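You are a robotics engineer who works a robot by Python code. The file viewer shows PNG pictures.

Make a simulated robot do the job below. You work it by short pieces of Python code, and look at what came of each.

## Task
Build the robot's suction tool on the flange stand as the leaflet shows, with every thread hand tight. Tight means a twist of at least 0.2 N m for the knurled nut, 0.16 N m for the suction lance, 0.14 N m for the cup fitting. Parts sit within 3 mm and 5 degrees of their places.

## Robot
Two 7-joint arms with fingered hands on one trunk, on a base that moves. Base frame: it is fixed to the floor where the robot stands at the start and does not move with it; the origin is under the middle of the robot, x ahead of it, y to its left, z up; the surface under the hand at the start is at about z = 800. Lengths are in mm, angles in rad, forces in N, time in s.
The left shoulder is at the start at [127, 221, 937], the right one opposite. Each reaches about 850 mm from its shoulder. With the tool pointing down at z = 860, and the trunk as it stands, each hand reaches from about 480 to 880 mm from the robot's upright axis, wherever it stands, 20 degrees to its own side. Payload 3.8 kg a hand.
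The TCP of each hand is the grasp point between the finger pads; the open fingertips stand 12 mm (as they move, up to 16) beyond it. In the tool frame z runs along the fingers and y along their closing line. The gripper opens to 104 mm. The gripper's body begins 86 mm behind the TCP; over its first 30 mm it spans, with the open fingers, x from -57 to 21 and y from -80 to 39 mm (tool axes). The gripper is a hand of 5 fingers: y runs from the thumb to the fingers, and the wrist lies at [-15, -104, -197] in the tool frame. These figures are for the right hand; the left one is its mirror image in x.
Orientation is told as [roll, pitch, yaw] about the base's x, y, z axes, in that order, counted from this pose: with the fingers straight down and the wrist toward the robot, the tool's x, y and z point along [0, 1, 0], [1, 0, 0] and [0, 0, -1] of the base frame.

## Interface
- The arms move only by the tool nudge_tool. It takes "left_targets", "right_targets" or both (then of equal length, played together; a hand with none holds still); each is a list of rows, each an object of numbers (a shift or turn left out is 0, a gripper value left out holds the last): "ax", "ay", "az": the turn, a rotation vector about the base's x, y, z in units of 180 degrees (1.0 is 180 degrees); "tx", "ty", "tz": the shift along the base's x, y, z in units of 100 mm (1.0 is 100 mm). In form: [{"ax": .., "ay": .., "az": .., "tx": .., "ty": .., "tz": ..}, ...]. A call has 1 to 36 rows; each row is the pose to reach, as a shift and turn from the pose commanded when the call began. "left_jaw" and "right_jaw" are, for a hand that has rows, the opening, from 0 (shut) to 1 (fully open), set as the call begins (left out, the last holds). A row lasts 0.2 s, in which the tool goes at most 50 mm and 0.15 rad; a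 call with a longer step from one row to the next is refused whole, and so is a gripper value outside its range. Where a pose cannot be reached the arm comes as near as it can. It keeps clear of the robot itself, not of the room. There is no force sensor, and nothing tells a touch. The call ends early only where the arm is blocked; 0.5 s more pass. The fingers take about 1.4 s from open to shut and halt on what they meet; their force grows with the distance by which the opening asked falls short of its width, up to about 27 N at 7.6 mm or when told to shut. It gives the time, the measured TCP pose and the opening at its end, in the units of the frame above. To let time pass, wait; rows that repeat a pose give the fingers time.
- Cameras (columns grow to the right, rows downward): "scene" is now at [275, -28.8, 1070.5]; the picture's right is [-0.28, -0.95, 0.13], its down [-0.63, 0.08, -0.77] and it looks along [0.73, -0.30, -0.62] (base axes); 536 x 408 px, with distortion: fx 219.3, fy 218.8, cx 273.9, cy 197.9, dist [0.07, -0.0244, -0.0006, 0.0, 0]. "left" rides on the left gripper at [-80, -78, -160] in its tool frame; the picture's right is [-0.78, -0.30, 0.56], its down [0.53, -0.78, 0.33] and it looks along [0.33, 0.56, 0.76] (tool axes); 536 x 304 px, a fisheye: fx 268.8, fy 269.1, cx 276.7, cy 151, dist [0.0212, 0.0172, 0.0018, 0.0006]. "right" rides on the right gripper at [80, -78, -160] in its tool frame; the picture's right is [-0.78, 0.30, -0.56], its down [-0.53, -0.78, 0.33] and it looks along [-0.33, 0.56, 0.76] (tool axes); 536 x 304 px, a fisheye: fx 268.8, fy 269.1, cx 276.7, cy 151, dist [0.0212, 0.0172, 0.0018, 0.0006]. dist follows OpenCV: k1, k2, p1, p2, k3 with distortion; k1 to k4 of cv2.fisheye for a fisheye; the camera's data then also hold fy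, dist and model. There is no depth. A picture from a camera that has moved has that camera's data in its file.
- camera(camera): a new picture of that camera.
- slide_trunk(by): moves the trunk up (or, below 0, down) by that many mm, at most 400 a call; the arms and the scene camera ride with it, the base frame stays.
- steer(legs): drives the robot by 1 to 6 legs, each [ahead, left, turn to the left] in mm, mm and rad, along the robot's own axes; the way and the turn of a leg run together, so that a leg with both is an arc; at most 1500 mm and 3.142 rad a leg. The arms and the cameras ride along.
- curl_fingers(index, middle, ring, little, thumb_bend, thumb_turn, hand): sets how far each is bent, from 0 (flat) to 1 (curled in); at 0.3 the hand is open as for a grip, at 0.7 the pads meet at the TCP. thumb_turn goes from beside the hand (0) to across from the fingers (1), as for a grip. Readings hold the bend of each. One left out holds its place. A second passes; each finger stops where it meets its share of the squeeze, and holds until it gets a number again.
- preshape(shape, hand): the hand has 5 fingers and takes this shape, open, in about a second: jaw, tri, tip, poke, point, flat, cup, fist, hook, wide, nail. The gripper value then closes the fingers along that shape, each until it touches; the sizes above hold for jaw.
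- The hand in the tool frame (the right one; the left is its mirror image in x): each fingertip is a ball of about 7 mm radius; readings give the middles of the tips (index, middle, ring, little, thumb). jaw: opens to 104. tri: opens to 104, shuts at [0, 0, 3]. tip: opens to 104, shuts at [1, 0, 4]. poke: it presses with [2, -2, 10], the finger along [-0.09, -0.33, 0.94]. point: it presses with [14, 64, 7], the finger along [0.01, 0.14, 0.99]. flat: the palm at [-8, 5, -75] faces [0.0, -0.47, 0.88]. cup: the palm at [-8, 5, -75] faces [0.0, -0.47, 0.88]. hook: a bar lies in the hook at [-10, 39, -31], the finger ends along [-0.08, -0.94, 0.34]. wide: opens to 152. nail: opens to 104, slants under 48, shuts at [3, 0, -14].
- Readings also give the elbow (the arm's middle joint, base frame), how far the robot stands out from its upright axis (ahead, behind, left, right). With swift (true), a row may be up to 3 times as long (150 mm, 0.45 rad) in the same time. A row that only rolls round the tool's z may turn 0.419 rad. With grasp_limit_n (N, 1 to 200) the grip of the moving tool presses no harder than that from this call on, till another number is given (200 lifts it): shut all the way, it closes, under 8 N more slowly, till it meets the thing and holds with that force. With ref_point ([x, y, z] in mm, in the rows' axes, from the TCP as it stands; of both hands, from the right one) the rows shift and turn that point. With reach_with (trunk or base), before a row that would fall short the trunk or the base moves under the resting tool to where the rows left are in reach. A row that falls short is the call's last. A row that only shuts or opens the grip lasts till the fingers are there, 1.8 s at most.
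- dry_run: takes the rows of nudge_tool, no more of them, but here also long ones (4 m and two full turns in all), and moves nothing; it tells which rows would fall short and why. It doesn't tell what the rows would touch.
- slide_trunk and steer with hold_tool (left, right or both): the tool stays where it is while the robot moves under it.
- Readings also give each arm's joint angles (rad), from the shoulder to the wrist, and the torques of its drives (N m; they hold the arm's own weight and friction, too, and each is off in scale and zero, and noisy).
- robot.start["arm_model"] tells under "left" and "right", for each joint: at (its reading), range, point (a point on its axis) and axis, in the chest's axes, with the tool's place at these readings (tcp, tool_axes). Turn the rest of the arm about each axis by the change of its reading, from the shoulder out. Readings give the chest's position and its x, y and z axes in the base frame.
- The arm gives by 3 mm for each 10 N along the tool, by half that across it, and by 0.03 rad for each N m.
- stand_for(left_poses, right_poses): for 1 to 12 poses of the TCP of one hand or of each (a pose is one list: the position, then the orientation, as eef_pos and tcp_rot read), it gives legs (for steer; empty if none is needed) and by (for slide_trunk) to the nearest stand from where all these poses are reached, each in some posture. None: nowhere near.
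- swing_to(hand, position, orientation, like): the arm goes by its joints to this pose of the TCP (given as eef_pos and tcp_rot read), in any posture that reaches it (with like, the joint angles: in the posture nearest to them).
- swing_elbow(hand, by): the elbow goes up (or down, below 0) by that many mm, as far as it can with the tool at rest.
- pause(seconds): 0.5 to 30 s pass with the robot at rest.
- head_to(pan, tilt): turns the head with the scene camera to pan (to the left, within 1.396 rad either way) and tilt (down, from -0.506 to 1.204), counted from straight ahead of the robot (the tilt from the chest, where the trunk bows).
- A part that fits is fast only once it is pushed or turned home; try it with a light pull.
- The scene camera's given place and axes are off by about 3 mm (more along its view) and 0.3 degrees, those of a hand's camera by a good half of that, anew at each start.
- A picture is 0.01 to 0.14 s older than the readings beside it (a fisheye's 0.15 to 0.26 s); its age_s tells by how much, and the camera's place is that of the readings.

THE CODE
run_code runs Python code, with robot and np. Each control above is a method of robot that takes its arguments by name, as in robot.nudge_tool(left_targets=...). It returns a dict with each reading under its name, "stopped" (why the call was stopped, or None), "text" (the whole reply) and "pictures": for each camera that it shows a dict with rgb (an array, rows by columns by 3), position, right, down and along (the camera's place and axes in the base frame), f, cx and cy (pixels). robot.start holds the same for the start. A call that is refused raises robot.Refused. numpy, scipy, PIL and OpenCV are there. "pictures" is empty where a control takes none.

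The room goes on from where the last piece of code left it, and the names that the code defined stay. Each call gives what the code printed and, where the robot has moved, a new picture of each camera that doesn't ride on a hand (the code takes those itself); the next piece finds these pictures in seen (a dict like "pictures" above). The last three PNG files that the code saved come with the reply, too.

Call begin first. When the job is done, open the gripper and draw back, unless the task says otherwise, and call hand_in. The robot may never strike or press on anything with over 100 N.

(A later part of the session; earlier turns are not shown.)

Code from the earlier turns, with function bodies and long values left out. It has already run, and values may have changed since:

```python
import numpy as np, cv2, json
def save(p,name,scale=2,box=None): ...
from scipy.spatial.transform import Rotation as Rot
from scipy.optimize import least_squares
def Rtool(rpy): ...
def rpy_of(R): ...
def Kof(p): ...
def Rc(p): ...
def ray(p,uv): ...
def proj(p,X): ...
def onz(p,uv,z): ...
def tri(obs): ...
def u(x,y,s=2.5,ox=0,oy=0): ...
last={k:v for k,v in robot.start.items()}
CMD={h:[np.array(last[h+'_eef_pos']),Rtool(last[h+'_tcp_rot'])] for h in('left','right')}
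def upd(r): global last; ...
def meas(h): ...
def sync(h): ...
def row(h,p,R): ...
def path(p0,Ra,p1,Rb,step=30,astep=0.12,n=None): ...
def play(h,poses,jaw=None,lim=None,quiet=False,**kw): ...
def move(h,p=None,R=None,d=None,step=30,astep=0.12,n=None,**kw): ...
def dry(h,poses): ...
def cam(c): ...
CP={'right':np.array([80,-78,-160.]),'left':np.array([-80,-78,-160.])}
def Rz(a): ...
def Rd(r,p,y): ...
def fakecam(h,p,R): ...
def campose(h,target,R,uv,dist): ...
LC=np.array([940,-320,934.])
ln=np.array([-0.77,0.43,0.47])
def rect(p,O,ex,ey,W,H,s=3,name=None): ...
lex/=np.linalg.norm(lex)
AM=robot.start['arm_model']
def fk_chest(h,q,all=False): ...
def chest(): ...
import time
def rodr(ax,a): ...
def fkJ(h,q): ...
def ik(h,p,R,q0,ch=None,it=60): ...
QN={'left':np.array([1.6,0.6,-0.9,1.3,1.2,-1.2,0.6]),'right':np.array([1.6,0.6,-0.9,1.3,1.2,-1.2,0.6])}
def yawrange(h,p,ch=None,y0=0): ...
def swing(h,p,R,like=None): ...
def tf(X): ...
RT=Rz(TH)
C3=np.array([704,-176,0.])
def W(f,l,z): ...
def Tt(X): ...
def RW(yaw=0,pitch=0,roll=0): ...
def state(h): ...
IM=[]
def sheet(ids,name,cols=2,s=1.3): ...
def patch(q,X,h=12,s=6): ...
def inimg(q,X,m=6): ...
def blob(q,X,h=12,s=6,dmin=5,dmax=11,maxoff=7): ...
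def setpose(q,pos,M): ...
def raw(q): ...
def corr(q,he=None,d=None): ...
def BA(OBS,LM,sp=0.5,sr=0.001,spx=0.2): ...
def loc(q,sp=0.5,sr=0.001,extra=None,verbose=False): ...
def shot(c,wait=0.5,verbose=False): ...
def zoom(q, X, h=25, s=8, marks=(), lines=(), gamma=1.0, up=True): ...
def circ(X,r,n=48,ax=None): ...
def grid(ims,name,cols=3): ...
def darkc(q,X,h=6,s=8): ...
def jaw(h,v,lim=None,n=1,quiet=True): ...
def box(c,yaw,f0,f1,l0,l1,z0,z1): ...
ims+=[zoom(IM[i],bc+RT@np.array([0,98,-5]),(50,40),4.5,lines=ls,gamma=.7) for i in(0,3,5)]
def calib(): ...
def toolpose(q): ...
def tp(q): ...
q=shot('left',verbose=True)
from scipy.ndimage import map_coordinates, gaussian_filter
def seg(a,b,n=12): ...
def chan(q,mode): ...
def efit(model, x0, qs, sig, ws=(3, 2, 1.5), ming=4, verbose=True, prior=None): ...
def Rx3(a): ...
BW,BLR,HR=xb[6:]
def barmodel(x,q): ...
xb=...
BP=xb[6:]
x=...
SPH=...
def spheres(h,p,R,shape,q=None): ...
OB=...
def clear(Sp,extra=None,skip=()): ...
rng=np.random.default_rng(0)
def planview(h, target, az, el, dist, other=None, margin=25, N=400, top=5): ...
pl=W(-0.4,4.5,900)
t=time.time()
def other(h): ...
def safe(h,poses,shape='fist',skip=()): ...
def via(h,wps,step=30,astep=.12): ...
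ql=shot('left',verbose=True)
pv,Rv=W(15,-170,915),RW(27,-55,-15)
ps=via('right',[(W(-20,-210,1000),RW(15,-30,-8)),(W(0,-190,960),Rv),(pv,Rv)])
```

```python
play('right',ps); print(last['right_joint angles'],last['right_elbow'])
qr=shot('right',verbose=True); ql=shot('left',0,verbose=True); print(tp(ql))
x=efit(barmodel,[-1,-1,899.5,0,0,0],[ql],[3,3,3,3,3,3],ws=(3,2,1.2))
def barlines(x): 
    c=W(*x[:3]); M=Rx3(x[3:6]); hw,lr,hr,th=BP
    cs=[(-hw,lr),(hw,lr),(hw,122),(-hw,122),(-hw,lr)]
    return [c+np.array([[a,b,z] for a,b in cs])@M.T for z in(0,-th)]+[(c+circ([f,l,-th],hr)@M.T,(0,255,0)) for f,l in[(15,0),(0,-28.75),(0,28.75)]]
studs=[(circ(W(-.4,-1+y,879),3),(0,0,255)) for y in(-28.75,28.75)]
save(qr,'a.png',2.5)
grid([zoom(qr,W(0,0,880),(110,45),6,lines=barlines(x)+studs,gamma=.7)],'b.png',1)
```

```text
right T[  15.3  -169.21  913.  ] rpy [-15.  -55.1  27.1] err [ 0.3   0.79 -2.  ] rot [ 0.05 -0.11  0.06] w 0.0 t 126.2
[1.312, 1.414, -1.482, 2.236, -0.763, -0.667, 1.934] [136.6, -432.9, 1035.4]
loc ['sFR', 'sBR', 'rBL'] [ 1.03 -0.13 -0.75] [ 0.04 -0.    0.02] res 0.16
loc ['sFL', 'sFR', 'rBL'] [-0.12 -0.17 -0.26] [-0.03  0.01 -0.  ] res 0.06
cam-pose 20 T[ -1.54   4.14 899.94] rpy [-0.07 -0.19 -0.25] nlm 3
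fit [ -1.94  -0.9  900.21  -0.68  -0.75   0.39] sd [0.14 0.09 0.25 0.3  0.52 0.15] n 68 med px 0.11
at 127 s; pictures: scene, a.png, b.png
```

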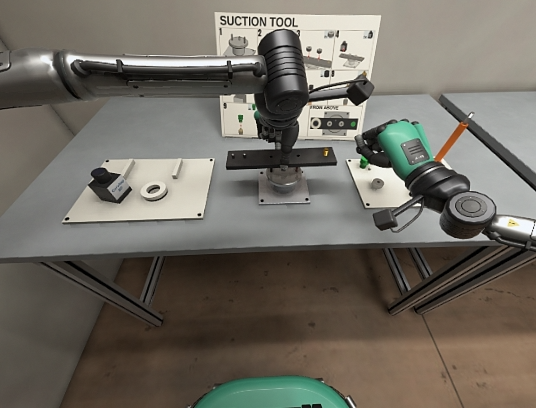

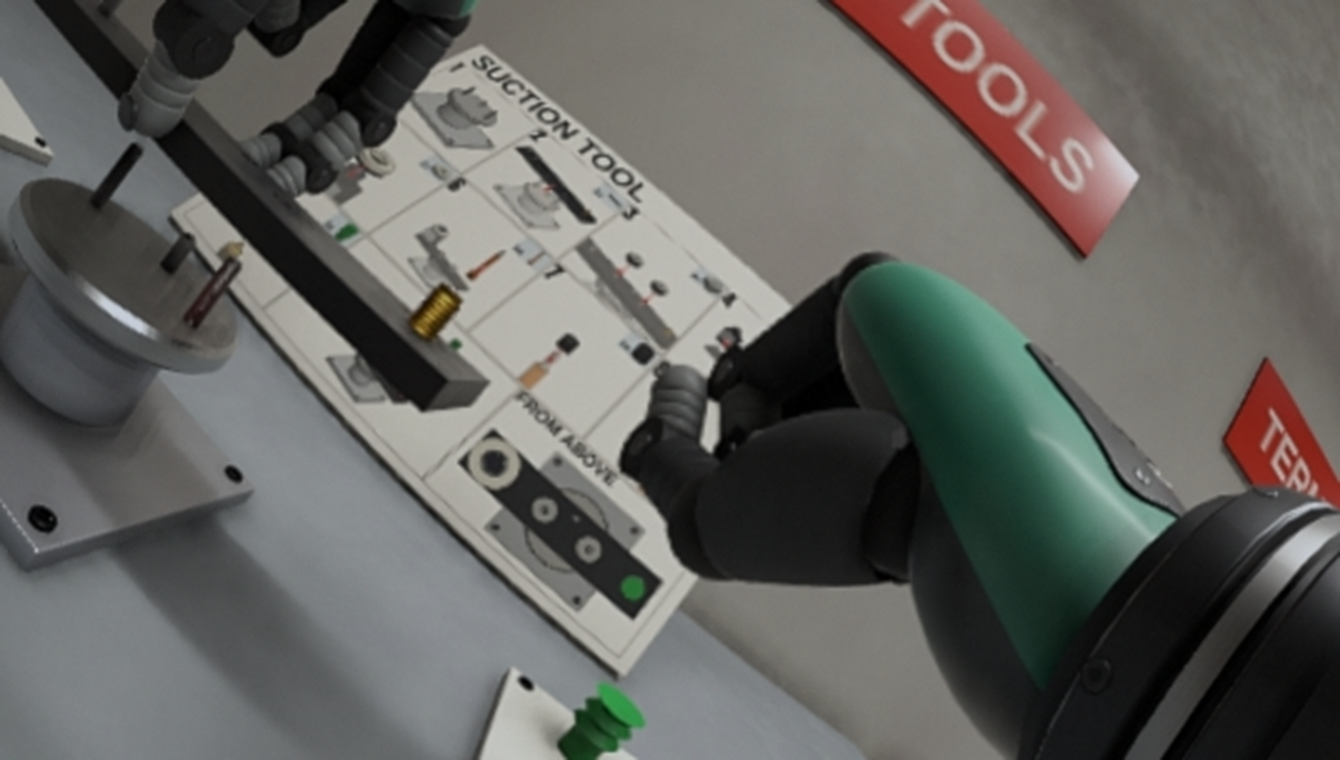

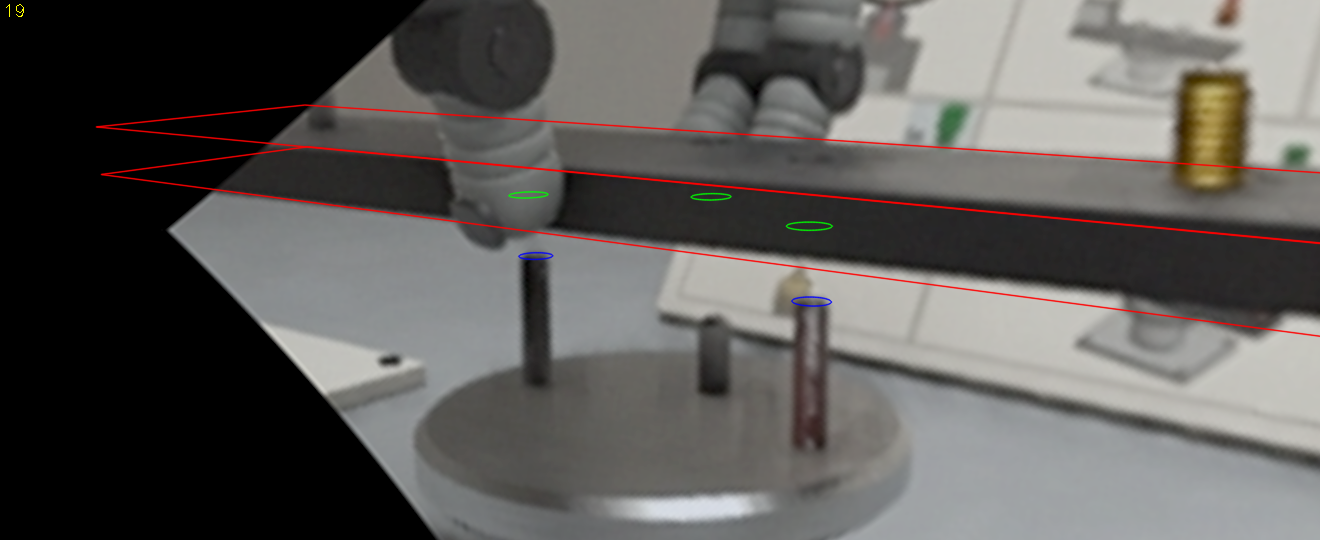

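```python
def barmodel2(x,q):
    if q['cam']=='left': return barmodel(x,q)
    c=W(*x[:3]); M=Rx3(x[3:6]); hw,lr,hr,th=BP
    T=lambda p: c+np.array(p)@M.T
    return [(T(seg([-hw,70,-th],[-hw,25,-th],10)),1,None),(T(seg([-hw,-12,-th],[-hw,-58,-th],14)),1,None),(T(seg([-hw,-92,-th],[-hw,lr+2,-th],5)),1,None),
            (T(seg([-hw,70,0],[-hw,25,0],8)),-1,None),(T(seg([-hw,-12,0],[-hw,lr+3,0],18)),-1,None),(T(seg([hw,-25,0],[hw,-60,0],8)),-1,None),
            (T(seg([-hw+3,lr,-th],[hw-3,lr,-th],6)),1,None),(T(seg([hw,lr,-th+2],[hw,lr,-2],4)),1,None)]
x=efit(barmodel2,[-1.5,-1,900.8,-2,0,0.3],[ql,qr],[3,3,3,3,3,3],ws=(3,2,1.2))
grid([zoom(qr,W(0,-35,880),(110,45),6,lines=barlines(x)+studs,gamma=.7),zoom(ql,W(0,-35,890),(110,55),6,lines=barlines(x)[:2]+[m[0] for m in barmodel(x,ql)],gamma=.7)],'b.png',1)
```

```text
fit [ -1.85  -0.56 900.19  -1.44   0.29   0.05] sd [0.09 0.05 0.06 0.04 0.1  0.08] n 137 med px 0.09
at 127 s; pictures: b.png
```

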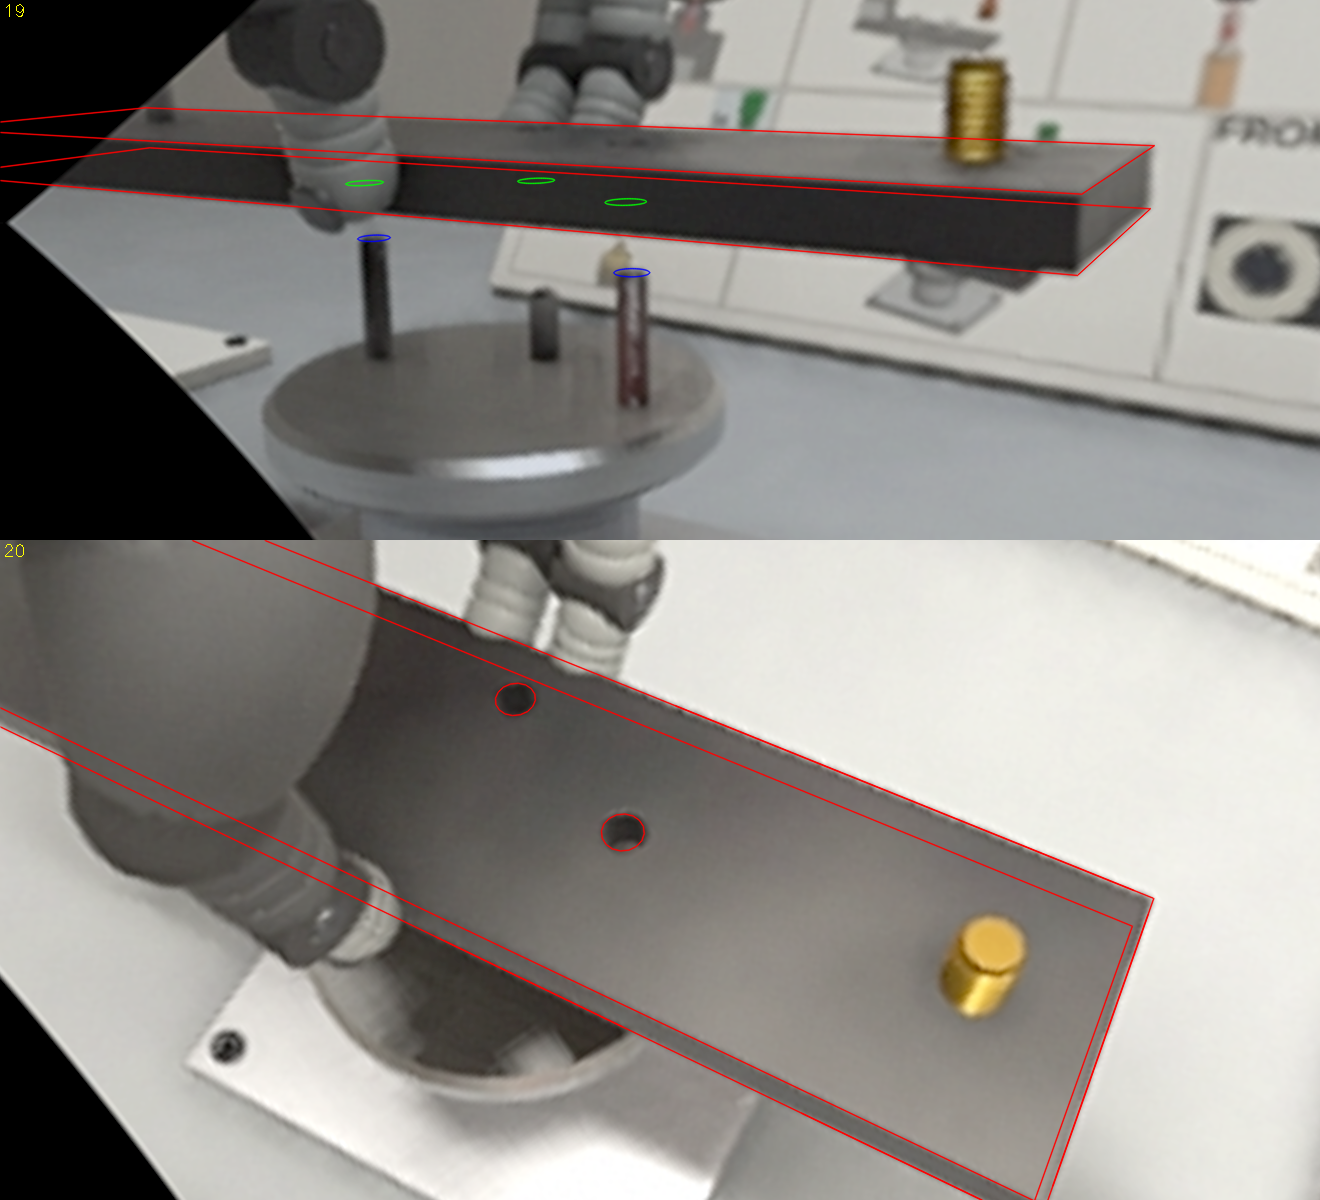

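```python
SC=np.array([-0.43,-0.97])
def correct(h,c,M,c2,M2,**kw):
    # move the hand so that an object at (c,M) goes to (c2,M2)
    p,R=CMD[h]; dR=M2@M.T
    return move(h,c2+dR@(p-c),dR@R,**kw)
def barfit(x0,ws=(3,2,1.2)):
    global ql,qr
    ql=shot('left'); qr=shot('right',0); print(tp(ql))
    return efit(barmodel2,x0,[ql,qr],[3,3,3,3,3,3],ws=ws)
correct('left',W(*x[:3]),Rx3(x[3:]),W(*SC,891),Rx3([0,0,0]),n=3)
x=barfit([*SC,891,0,0,0])
```

```text
left T[  0.12   3.62 889.8 ] rpy [ 1.5 -0.3 -0.3] err [-1.32 -0.5  -0.14] rot [ 0.05 -0.   -0.26] w 40.7 t 127.8
cam-pose 21 T[  0.28   4.34 890.52] rpy [ 1.38 -0.16 -0.2 ] nlm 3
fit [  0.14  -0.42 890.54   0.03   0.19   0.07] sd [0.09 0.05 0.06 0.04 0.09 0.08] n 134 med px 0.07
at 128 s; pictures: scene
```

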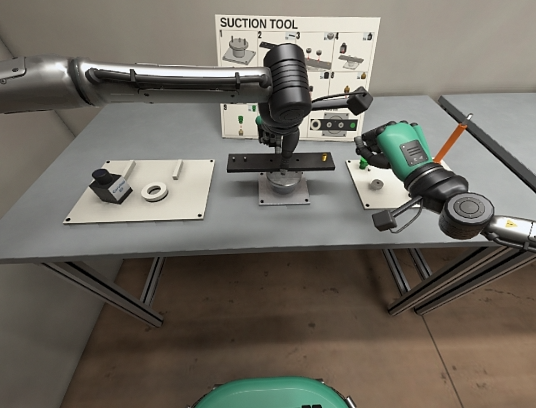

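```python
correct('left',W(*x[:3]),Rx3(x[3:]),W(*SC,889.8),Rx3([0,0,0]),n=2)
x=barfit([*SC,889.8,0,0,0])
grid([zoom(qr,W(0,-5,878),(60,25),11,lines=barlines(x)[2:]+studs,gamma=.7)],'b.png',1)
```

```text
left T[  0.66   3.63 888.4 ] rpy [ 1.4 -0.7 -0.2] err [-0.22  0.06 -0.8 ] rot [-0.04 -0.27 -0.07] w 40.7 t 129.1
cam-pose 23 T[  0.53   4.1  889.7 ] rpy [ 1.45 -0.62 -0.22] nlm 3
fit [  0.4   -0.57 889.62  -0.01  -0.3    0.04] sd [0.09 0.06 0.06 0.04 0.09 0.08] n 132 med px 0.08
at 130 s; pictures: scene, b.png
```

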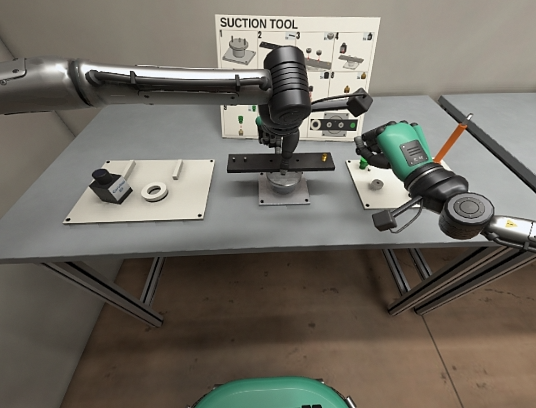

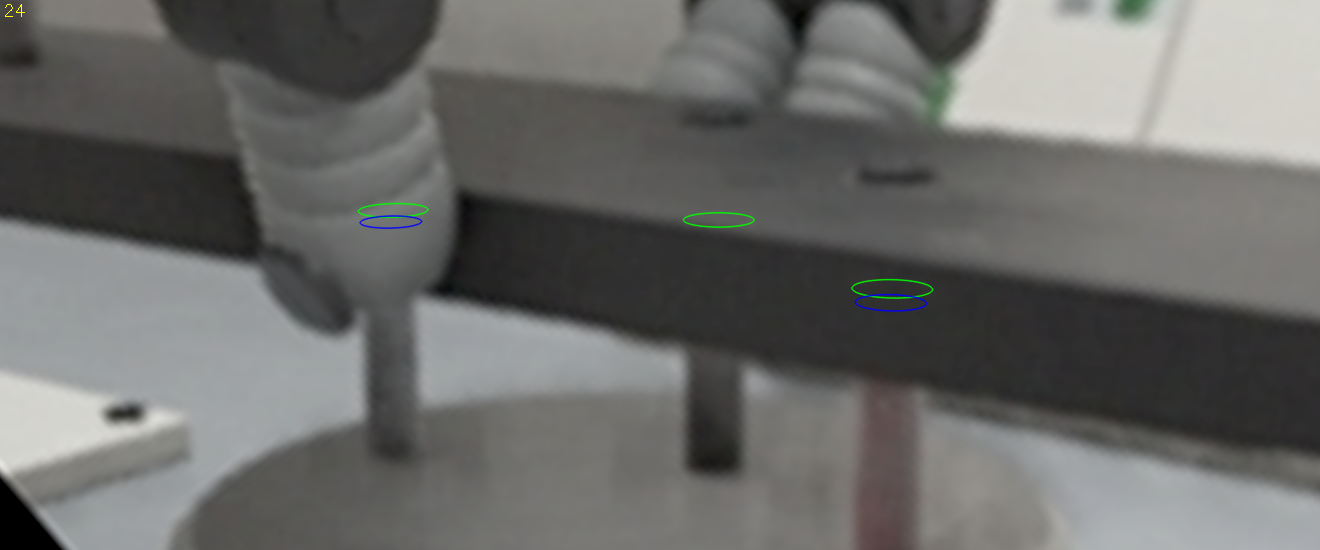

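```python
def dT(f=0,l=0,z=0): return RT@np.array([f,l,z],float)
for k in range(3):
    e=SC-x[:2]
    if np.linalg.norm(e)<0.45: break
    move('left',d=dT(*(e*0.85),0),n=1); x=barfit(x)
move('left',d=[0,0,-4],n=4); x=barfit(x+[0,0,-3,0,0,0])
```

```text
left T[  0.12   3.62 888.7 ] rpy [ 1.4 -0.7 -0.2] err [-0.05  0.4  -0.5 ] rot [-0.04 -0.27 -0.07] w 40.7 t 130.0
cam-pose 25 T[  0.04   4.11 890.1 ] rpy [ 1.44 -0.63 -0.22] nlm 3
fit [ -0.09  -0.59 890.05  -0.01  -0.29   0.02] sd [0.1  0.06 0.06 0.04 0.1  0.09] n 130 med px 0.09
left T[ -1.21   2.64 889.9 ] rpy [ 1.4 -0.7 -0.2] err [-1.08 -0.27  0.7 ] rot [-0.04 -0.27 -0.07] w 40.7 t 130.9
cam-pose 27 T[ -0.57   3.37 890.14] rpy [ 1.33 -0.74 -0.22] nlm 3
fit [ -0.89  -1.41 890.49   0.02  -0.19   0.12] sd [0.09 0.05 0.06 0.04 0.1  0.08] n 135 med px 0.08
left T[ -1.17   2.55 889.9 ] rpy [ 1.4 -0.7 -0.2] err [-1.44 -0.73  0.7 ] rot [-0.04 -0.27 -0.07] w 40.7 t 131.7
cam-pose 29 T[ -0.65   3.35 890.13] rpy [ 1.33 -0.74 -0.22] nlm 3
fit [ -0.9   -1.43 890.35   0.03  -0.28   0.09] sd [0.09 0.05 0.06 0.04 0.09 0.08] n 134 med px 0.07
left T[ -1.51   4.68 883.9 ] rpy [ 1.4 -0.6 -0.2] err [-1.78  1.4  -1.3 ] rot [-0.04 -0.15 -0.07] w 40.7 t 133.3
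cam-pose 31 T[ -1.16   4.   884.96] rpy [ 1.37 -0.71 -0.2 ] nlm 3
fit [ -1.37  -0.76 885.06   0.05  -0.25   0.08] sd [0.1  0.05 0.06 0.04 0.09 0.09] n 136 med px 0.07
at 134 s; pictures: scene
```

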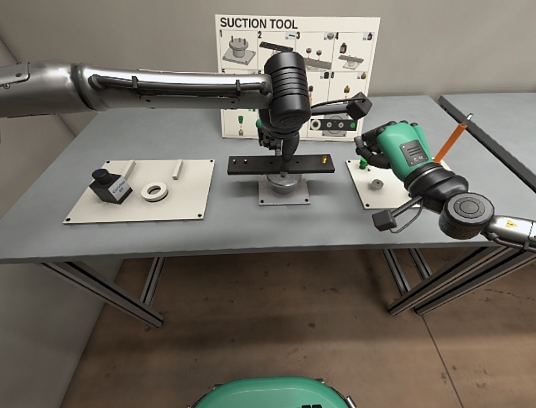

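```python
move('left',d=dT(0.7,0,-7),n=4); x=barfit(x+[0.6,0,-7,0,0,0])
move('left',d=dT(0,0,-5),n=4); x=barfit(x+[0,0,-5,0,0,0])
grid([zoom(qr,W(0,-5,870),(60,28),11,gamma=.7)],'b.png',1)
```

```text
left T[ -0.19   1.76 879.9 ] rpy [ 1.4 -0.7 -0.2] err [-1.16 -1.51  1.7 ] rot [-0.04 -0.27 -0.07] w 40.7 t 134.9
cam-pose 33 T[  0.21   3.58 878.94] rpy [ 1.45 -0.7  -0.18] nlm 3
fit [ -0.04  -1.11 878.94   0.08  -0.24   0.11] sd [0.11 0.06 0.07 0.05 0.09 0.09] n 136 med px 0.08
left T[  1.52   4.42 874.1 ] rpy [ 1.4 -0.6 -0.3] err [0.55 1.15 0.9 ] rot [-0.04 -0.15 -0.18] w 40.7 t 136.4
cam-pose 35 T[  0.25   4.25 873.93] rpy [ 1.38 -0.71 -0.24] nlm 3
fit [ -0.35  -0.42 874.14  -0.15  -0.03  -0.29] sd [0.1  0.05 0.07 0.05 0.1  0.08] n 131 med px 0.08
at 137 s; pictures: scene, b.png
```

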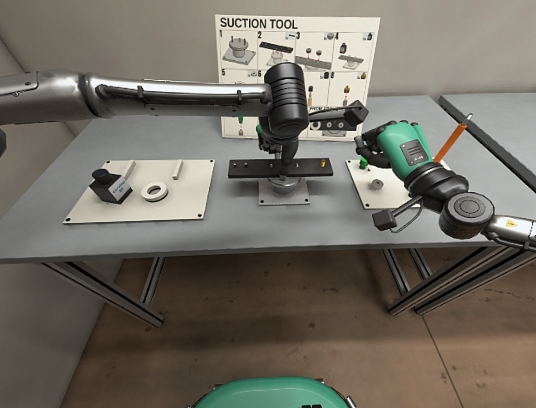

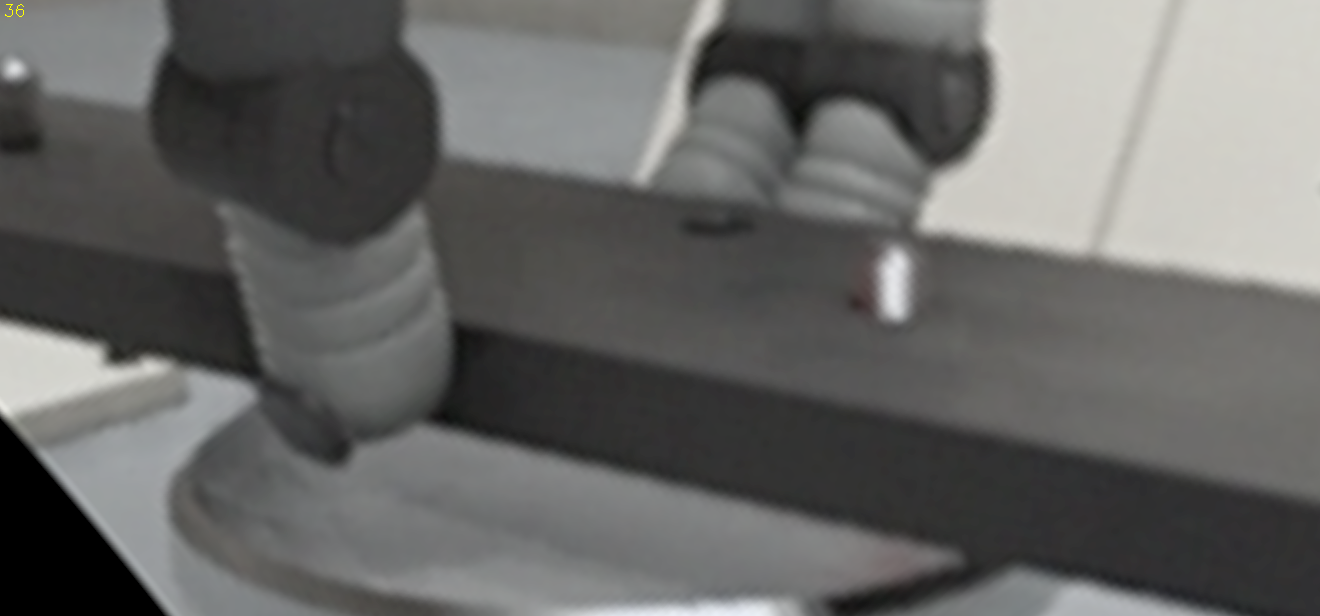

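```python
move('left',d=dT(-0.3,-0.3,-4),n=4); x=barfit(x+[0,0,-4,0,0,0])
move('left',d=dT(0,0,-2.5),n=3); x=barfit(x+[0,0,-2,0,0,0])
grid([zoom(qr,W(0,-5,865),(60,28),11,gamma=.7)],'b.png',1)
```

```text
left T[  0.96   3.43 869.7 ] rpy [ 1.4 -0.6 -0.2] err [0.28 0.45 0.5 ] rot [-0.04 -0.15 -0.07] w 40.8 t 137.9
cam-pose 37 T[  0.39   4.16 870.59] rpy [ 1.33 -0.56 -0.21] nlm 3
fit [ -0.17  -0.56 870.59  -0.07  -0.06  -0.25] sd [0.1  0.05 0.07 0.05 0.1  0.08] n 128 med px 0.09
left T[ -0.58   2.68 867.4 ] rpy [ 1.4 -0.6 -0.2] err [-1.25 -0.29  0.7 ] rot [-0.04 -0.15 -0.07] w 40.5 t 139.4
cam-pose 39 T[  0.23   3.03 867.55] rpy [ 1.43 -0.75 -0.17] nlm 3
fit [ -0.4   -1.53 867.68   0.05  -0.19  -0.2 ] sd [0.13 0.05 0.08 0.06 0.1  0.1 ] n 117 med px 0.1
at 140 s; pictures: scene, b.png
```

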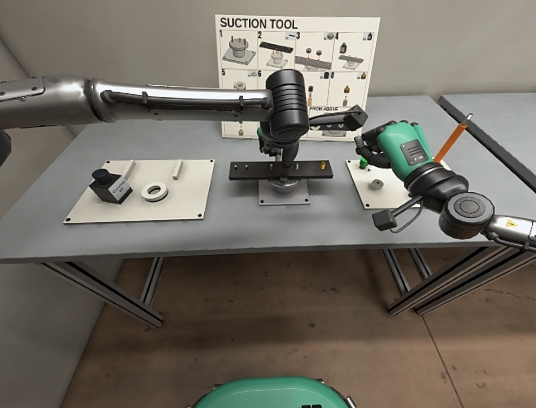

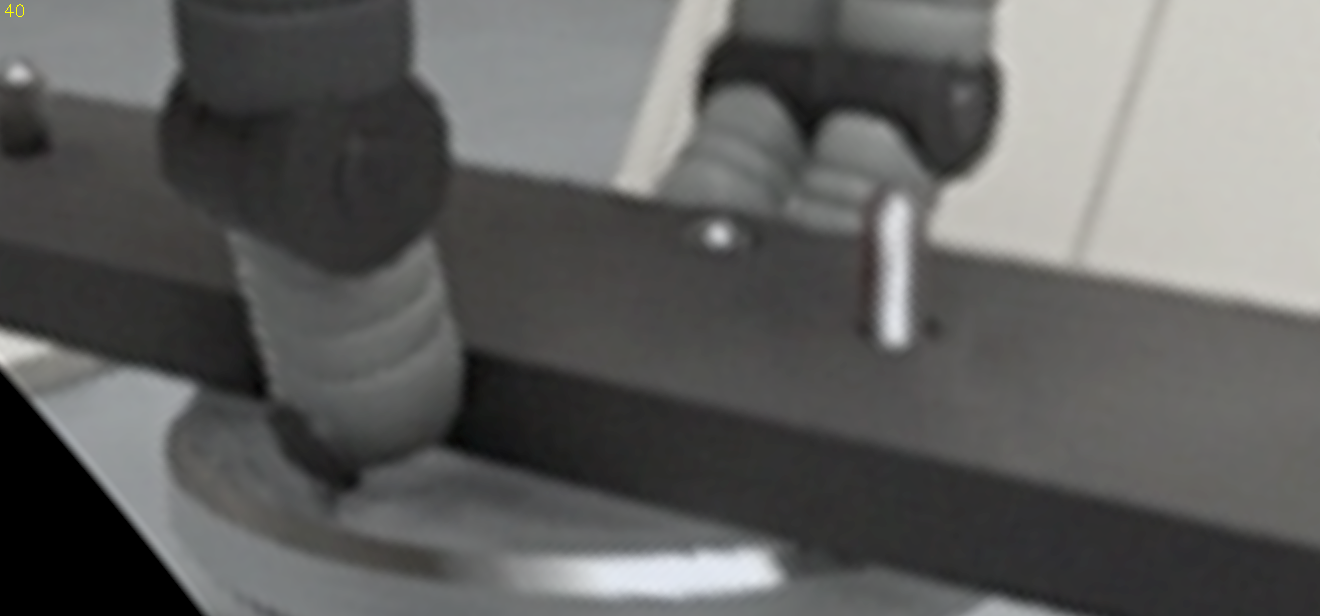

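```python
move('left',d=dT(0,0.3,-1),n=1)
jaw('left',0.62,n=3); move('left',d=[0,0,25],step=8)
x=barfit([-.4,-1,865.8,0,0,0])
grid([zoom(qr,W(0,-5,865),(60,28),11,gamma=.7)],'b.png',1); save(ql,'a.png',2)
```

```text
left T[ -0.84   2.79 867.2 ] rpy [ 1.4 -0.7 -0.2] err [-1.51 -0.48  1.5 ] rot [-0.04 -0.27 -0.07] w 40.9 t 140.4
left T[ -0.62   3.32 891.  ] rpy [ 1.4 -0.7 -0.2] err [-1.29  0.04  0.3 ] rot [-0.04 -0.27 -0.07] w 64.3 t 143.6
cam-pose 41 T[ -0.33   3.89 891.07] rpy [ 1.42 -0.8  -0.23] nlm 3
fit [ -0.56  -1.4  865.39  -0.04   0.12  -0.68] sd [0.14 0.06 0.09 0.07 0.1  0.11] n 110 med px 0.08
at 144 s; pictures: scene, b.png, a.png
```

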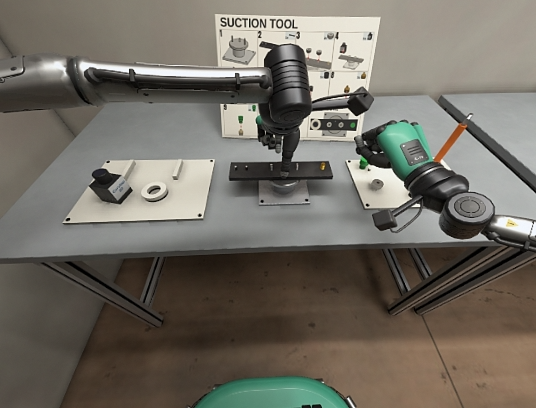

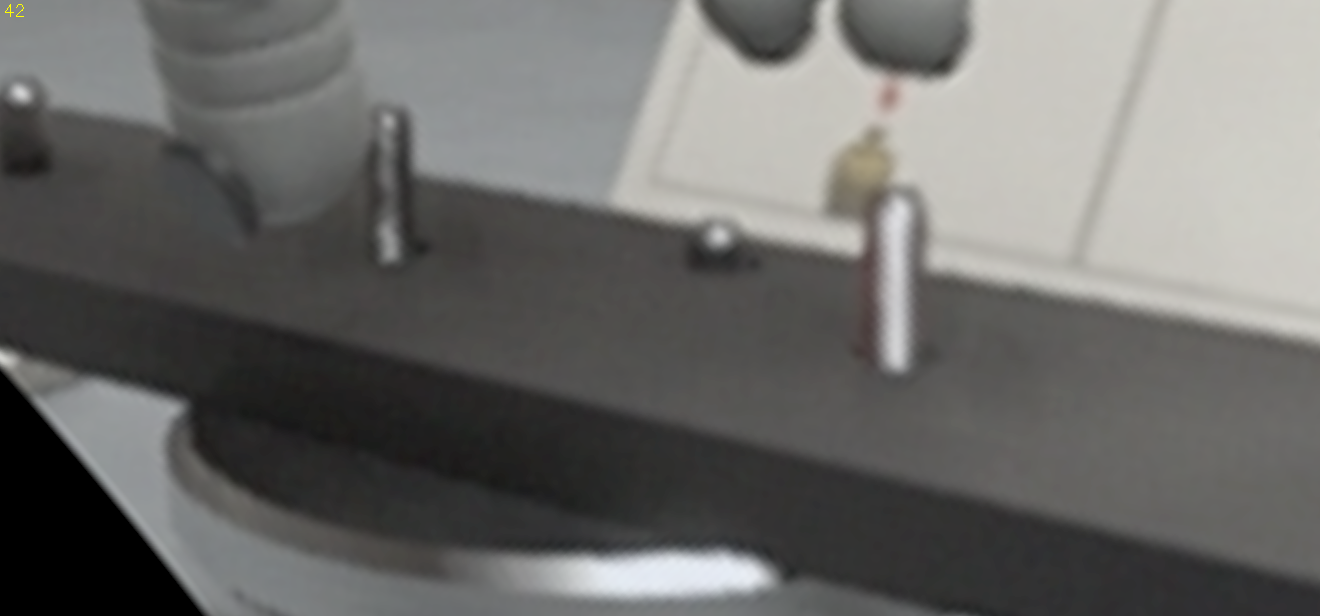

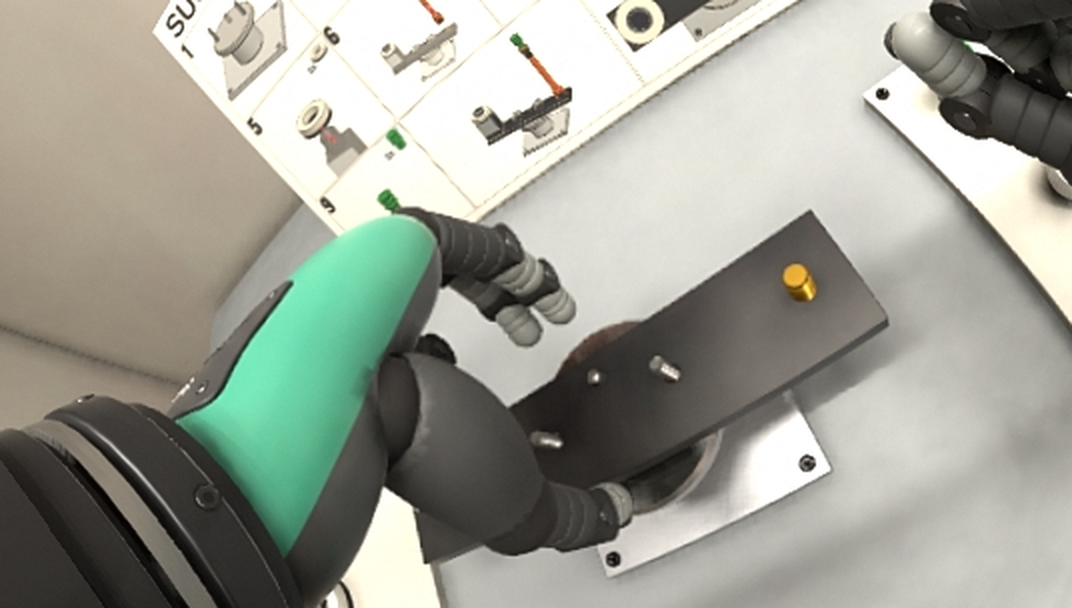

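```python
XB=x.copy()
move('left',W(0,20,960),RW(0),step=20,quiet=True); move('left',W(-20,230,980),RW(0),quiet=True)
ids=[]
ps=via('right',[(W(0,-190,960),Rv),(W(-20,-210,985),RW(15,-30,-8)),(W(-10,-270,960),RW(0))]); safe('right',ps); play('right',ps)
for (f,l,z,y) in [(-10,-270,900,0),(-40,-310,900,-30),(-60,-400,905,0),(-10,-270,900,50)]:
    ps=via('right',[(W(f,l,z),RW(y))])
    if safe('right',ps)<15: print('skip'); continue
    play('right',ps,quiet=True); q=shot('right',verbose=True); ids.append(q['id']); print(tp(q))
sheet(ids,'a.png')
```

```text
clear [68, 92, 102, 112, 122, 131, 127, 113, 99, 85, 70] ikerr 0 q [ 1.74  1.31 -1.26  1.93  1.27 -1.28  0.63]
right T[ -10.18 -271.67  960.2 ] rpy [ 0.1 -0.1 -0.1] err [-0.18 -1.67  0.2 ] rot [ 0.11 -0.11 -0.09] w 0.0 t 150.4
clear [62, 60] ikerr 0 q [ 1.58  1.33 -1.26  1.96  1.17 -1.16  0.68]
loc ['sFR', 'rFL', 'rBL'] [ 1.1   0.82 -0.36] [ 0.02 -0.04  0.1 ] res 0.09
cam-pose 43 T[  -9.41 -270.9   900.66] rpy [ 0.03 -0.15 -0.12] nlm 3
clear [59, 58, 58, 58, 60] ikerr 0 q [ 1.57  1.38 -1.25  2.07  0.97 -1.44  1.21]
loc ['rFL', 'rBL'] [ 0.79  0.16 -0.01] [ 0.01 -0.04  0.02] res 0.04
cam-pose 44 T[ -38.7  -311.02  898.88] rpy [  0.16   0.02 -30.06] nlm 2
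clear [53, 48, 47, 49, 54] ikerr 0 q [ 1.52  1.66 -1.23  1.9   1.44 -1.    0.29]
loc ['rFL'] [-0.02  0.43  0.14] [ 0.03 -0.    0.01] res 0.02
cam-pose 45 T[ -60.52 -400.92  906.7 ] rpy [-0.22 -0.15  0.07] nlm 1
clear [44, 36, 30, 29, 30, 36, 41, 48] ikerr 0 q [ 1.54  1.27 -1.18  1.64  1.84 -1.16 -0.57]
loc ['rFL', 'rBL'] [ 0.42 -1.45 -0.72] [-0.05  0.01 -0.03] res 0.1
cam-pose 46 T[ -10.69 -271.42  901.56] rpy [ 0.08  0.04 49.78] nlm 2
at 159 s; pictures: scene, a.png
```

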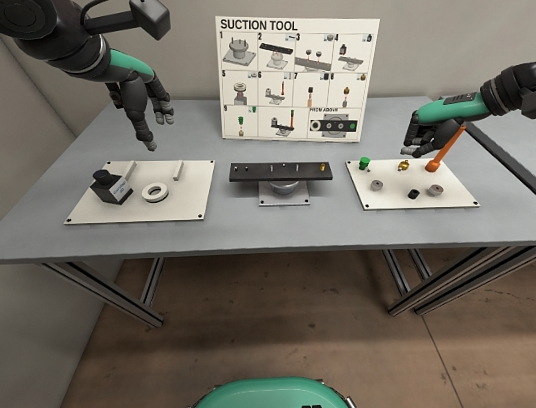

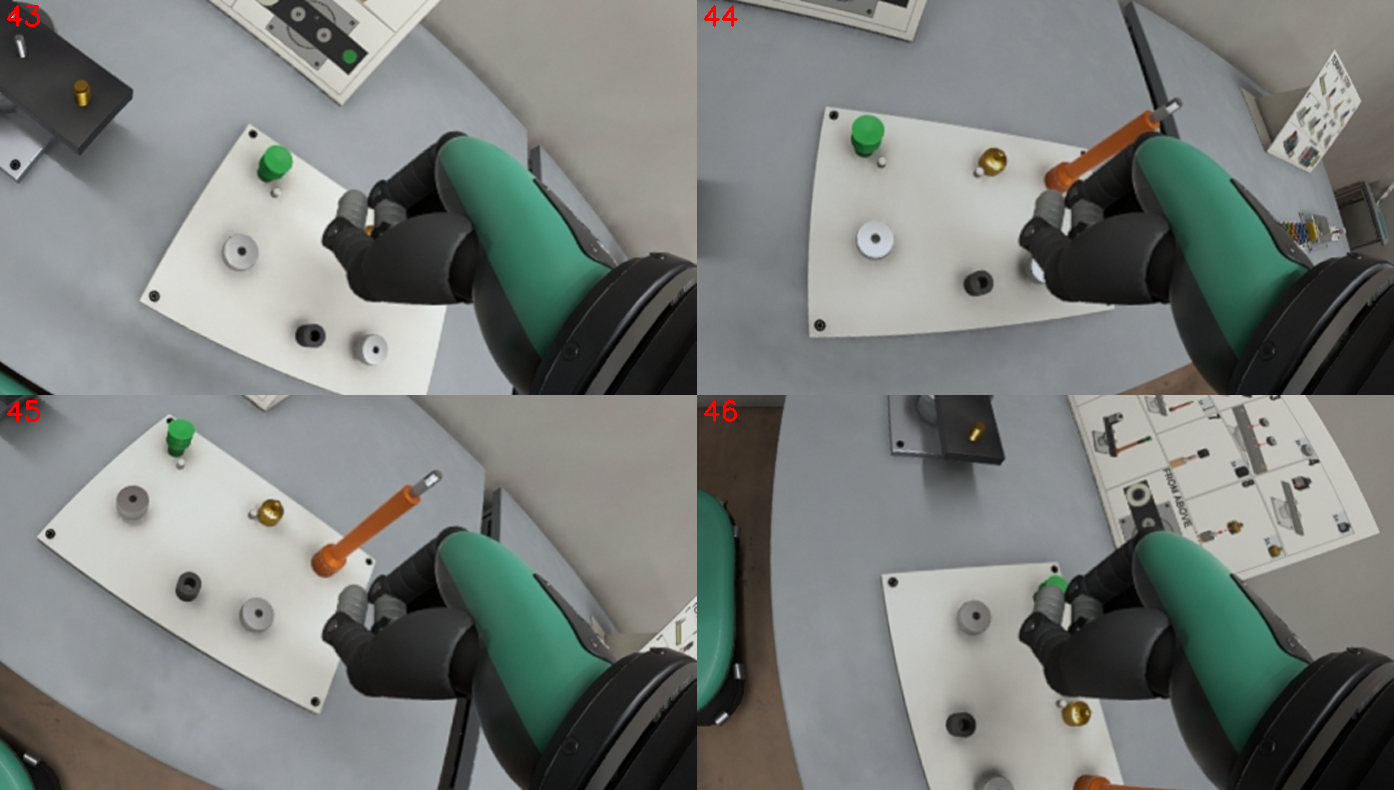

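```python
def cylm(c,M,r,z0,z1,q,top=True,bot=True,sides=True,pol=0,ch=None,n=12,toparc=None):
    # cylinder about M[:,2] through c; polarity +1 = background brighter
    cl=M.T@(q['position']-c); a0=np.arctan2(cl[1],cl[0]); b=np.arccos(min(1,r/np.hypot(cl[0],cl[1])))
    arc=lambda t0,t1,z,n: c+np.stack([r*np.cos(np.linspace(t0,t1,n)),r*np.sin(np.linspace(t0,t1,n)),np.full(n,z)],1)@M.T
    pt=lambda t,z: c+M@np.array([r*np.cos(t),r*np.sin(t),z]); out=[]
    if top: out.append((arc(a0+b,a0+2*np.pi-b,z1,n) if cl[2]>z1 else arc(a0+b,a0-b,z1,n),pol,ch))
    if bot: out.append((arc(a0-b,a0+b,z0,n),pol,ch))
    if sides:
        m=max(3,int((z1-z0)/2.5)); dz=min(1,(z1-z0)/4)
        out+=[(seg(pt(a0+b,z0+dz),pt(a0+b,z1-dz),m),pol,ch),(seg(pt(a0-b,z1-dz),pt(a0-b,z0+dz),m),pol,ch)]
    return out
PP={'nut1':(-11,-226,815),'nut2':(-35,-357,815),'black':(-42,-301,815),'green':(60,-215,820),'brass':(54,-323,820),'lance':(48,-390,820)}
grid([zoom(IM[i],W(*PP[n]),24,4.7,gamma=.8) for i in(43,44,45,46) for n in PP],'a.png',6)
```

```text
at 159 s; pictures: a.png
```

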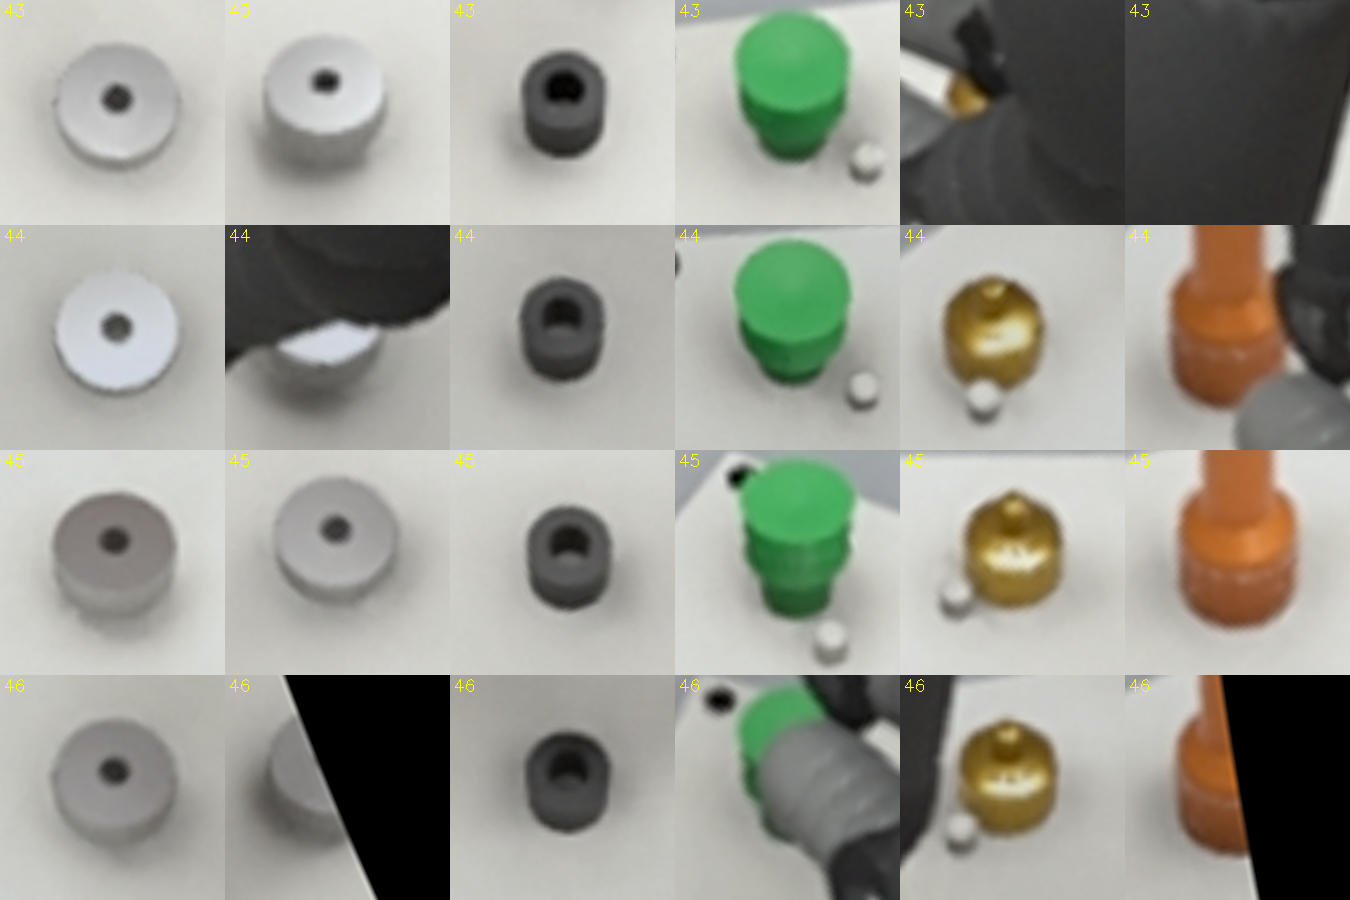

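```python
def nuttop(x,q):
    c=W(*x[:3]); return [(circ(c,x[3],32),0,None),(circ(c,x[4],14),0,None)]
N1=efit(nuttop,[-11,-226.5,823,13,3],[IM[i] for i in(43,44,45,46)],[3,3,3,1,1],ws=(3,2,1.2))
N2=efit(nuttop,[-35,-356,823,13,3],[IM[i] for i in(43,45)],[3,3,3,1,1],ws=(3,2,1.2))
def slm(x,q): return cylm(W(x[0],x[1],0),RT,x[4],x[2],x[3],q)
SL=efit(slm,[-42,-301,808,823,8.8],[IM[i] for i in(43,44,45,46)],[3,3,3,3,1],ws=(3,2,1.2))
ims=[]
for n,X_ in(('nut1',N1),('nut2',N2)):
    ims+=[zoom(IM[i],W(*PP[n]),22,7.5,gamma=.9,lines=[m[0] for m in nuttop(X_,IM[i])]+[circ(W(X_[0],X_[1],808),X_[3])]) for i in(43,45,18 if n=='nut1' else 44,13)]
ims+=[zoom(IM[i],W(*PP['black']),22,7.5,gamma=.7,lines=[m[0] for m in slm(SL,IM[i])]) for i in(43,44,45,46)]
grid(ims,'a.png',4)
```

```text
fit [ -11.75 -226.73  824.67   12.46    3.05] sd [0.07 0.04 0.17 0.04 0.04] n 188 med px 0.17
fit [ -32.58 -357.31  820.75   14.      0.02] sd [0.19 0.19 0.38 0.1  0.13] n 80 med px 0.42
Traceback (most recent call last):
  File "code38", line 7, in <module>
    SL=efit(slm,[-42,-301,808,823,8.8],[IM[i] for i in(43,44,45,46)],[3,3,3,3,1],ws=(3,2,1.2))
  File "code25", line 35, in efit
    s=least_squares(f,x,loss='cauchy',f_scale=1.5); x=s.x
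  File "code25", line 33, in f
    r.append((((uv-T)*N).sum(1))[ok]/.3)
                ~~^~
ValueError: operands could not be broadcast together with shapes (34,2) (36,2)
at 159 s; pictures: none, as the robot has not moved
```

```python
def cylm(c,M,r,z0,z1,q,top=True,bot=True,sides=True,pol=0,ch=None,n=12,m=5):
    cl=M.T@(q['position']-c); a0=np.arctan2(cl[1],cl[0]); b=np.arccos(min(1,r/np.hypot(cl[0],cl[1])))
    arc=lambda t0,t1,z,n: c+np.stack([r*np.cos(np.linspace(t0,t1,n)),r*np.sin(np.linspace(t0,t1,n)),np.full(n,z)],1)@M.T
    pt=lambda t,z: c+M@np.array([r*np.cos(t),r*np.sin(t),z]); out=[]
    if top: out.append((arc(a0+b,a0+2*np.pi-b,z1,n),pol,ch))
    if bot: out.append((arc(a0-b,a0+b,z0,n),pol,ch))
    if sides:
        dz=min(1,(z1-z0)/4)
        out+=[(seg(pt(a0+b,z0+dz),pt(a0+b,z1-dz),m),pol,ch),(seg(pt(a0-b,z1-dz),pt(a0-b,z0+dz),m),pol,ch)]
    return out
X_=W(-35,-356,824.7)
for k in range(3): X_,e=tri([(IM[i],darkc(IM[i],X_)) for i in(43,45)])
print(Tt(X_),e)
N2=efit(nuttop,[*Tt(X_),12.5,3],[IM[i] for i in(43,45)],[3,3,3,1,1],ws=(1.5,1.2))
SL=efit(slm,[-42,-301,808,823,8.8],[IM[i] for i in(43,44,45,46)],[3,3,3,3,1],ws=(3,2,1.2))
ims=[]
for n,X_ in(('nut1',N1),('nut2',N2)):
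    ims+=[zoom(IM[i],W(*PP[n]),22,7.5,gamma=.9,lines=[m[0] for m in nuttop(X_,IM[i])]+[circ(W(X_[0],X_[1],812),X_[3])]) for i in(43,45,18 if n=='nut1' else 44,13)]
ims+=[zoom(IM[i],W(*PP['black']),22,7.5,gamma=.7,lines=[m[0] for m in slm(SL,IM[i])]) for i in(43,44,45,46)]
grid(ims,'a.png',4)
```

```text
[ -31.93 -357.68  824.3 ] [0.29, 0.31]
fit [ -31.78 -357.57  824.01   12.63    3.02] sd [0.11 0.11 0.23 0.06 0.08] n 94 med px 0.2
fit [ -41.6  -302.21  808.14  823.82    8.82] sd [0.05 0.05 0.29 0.25 0.04] n 136 med px 0.07
at 159 s; pictures: a.png
```

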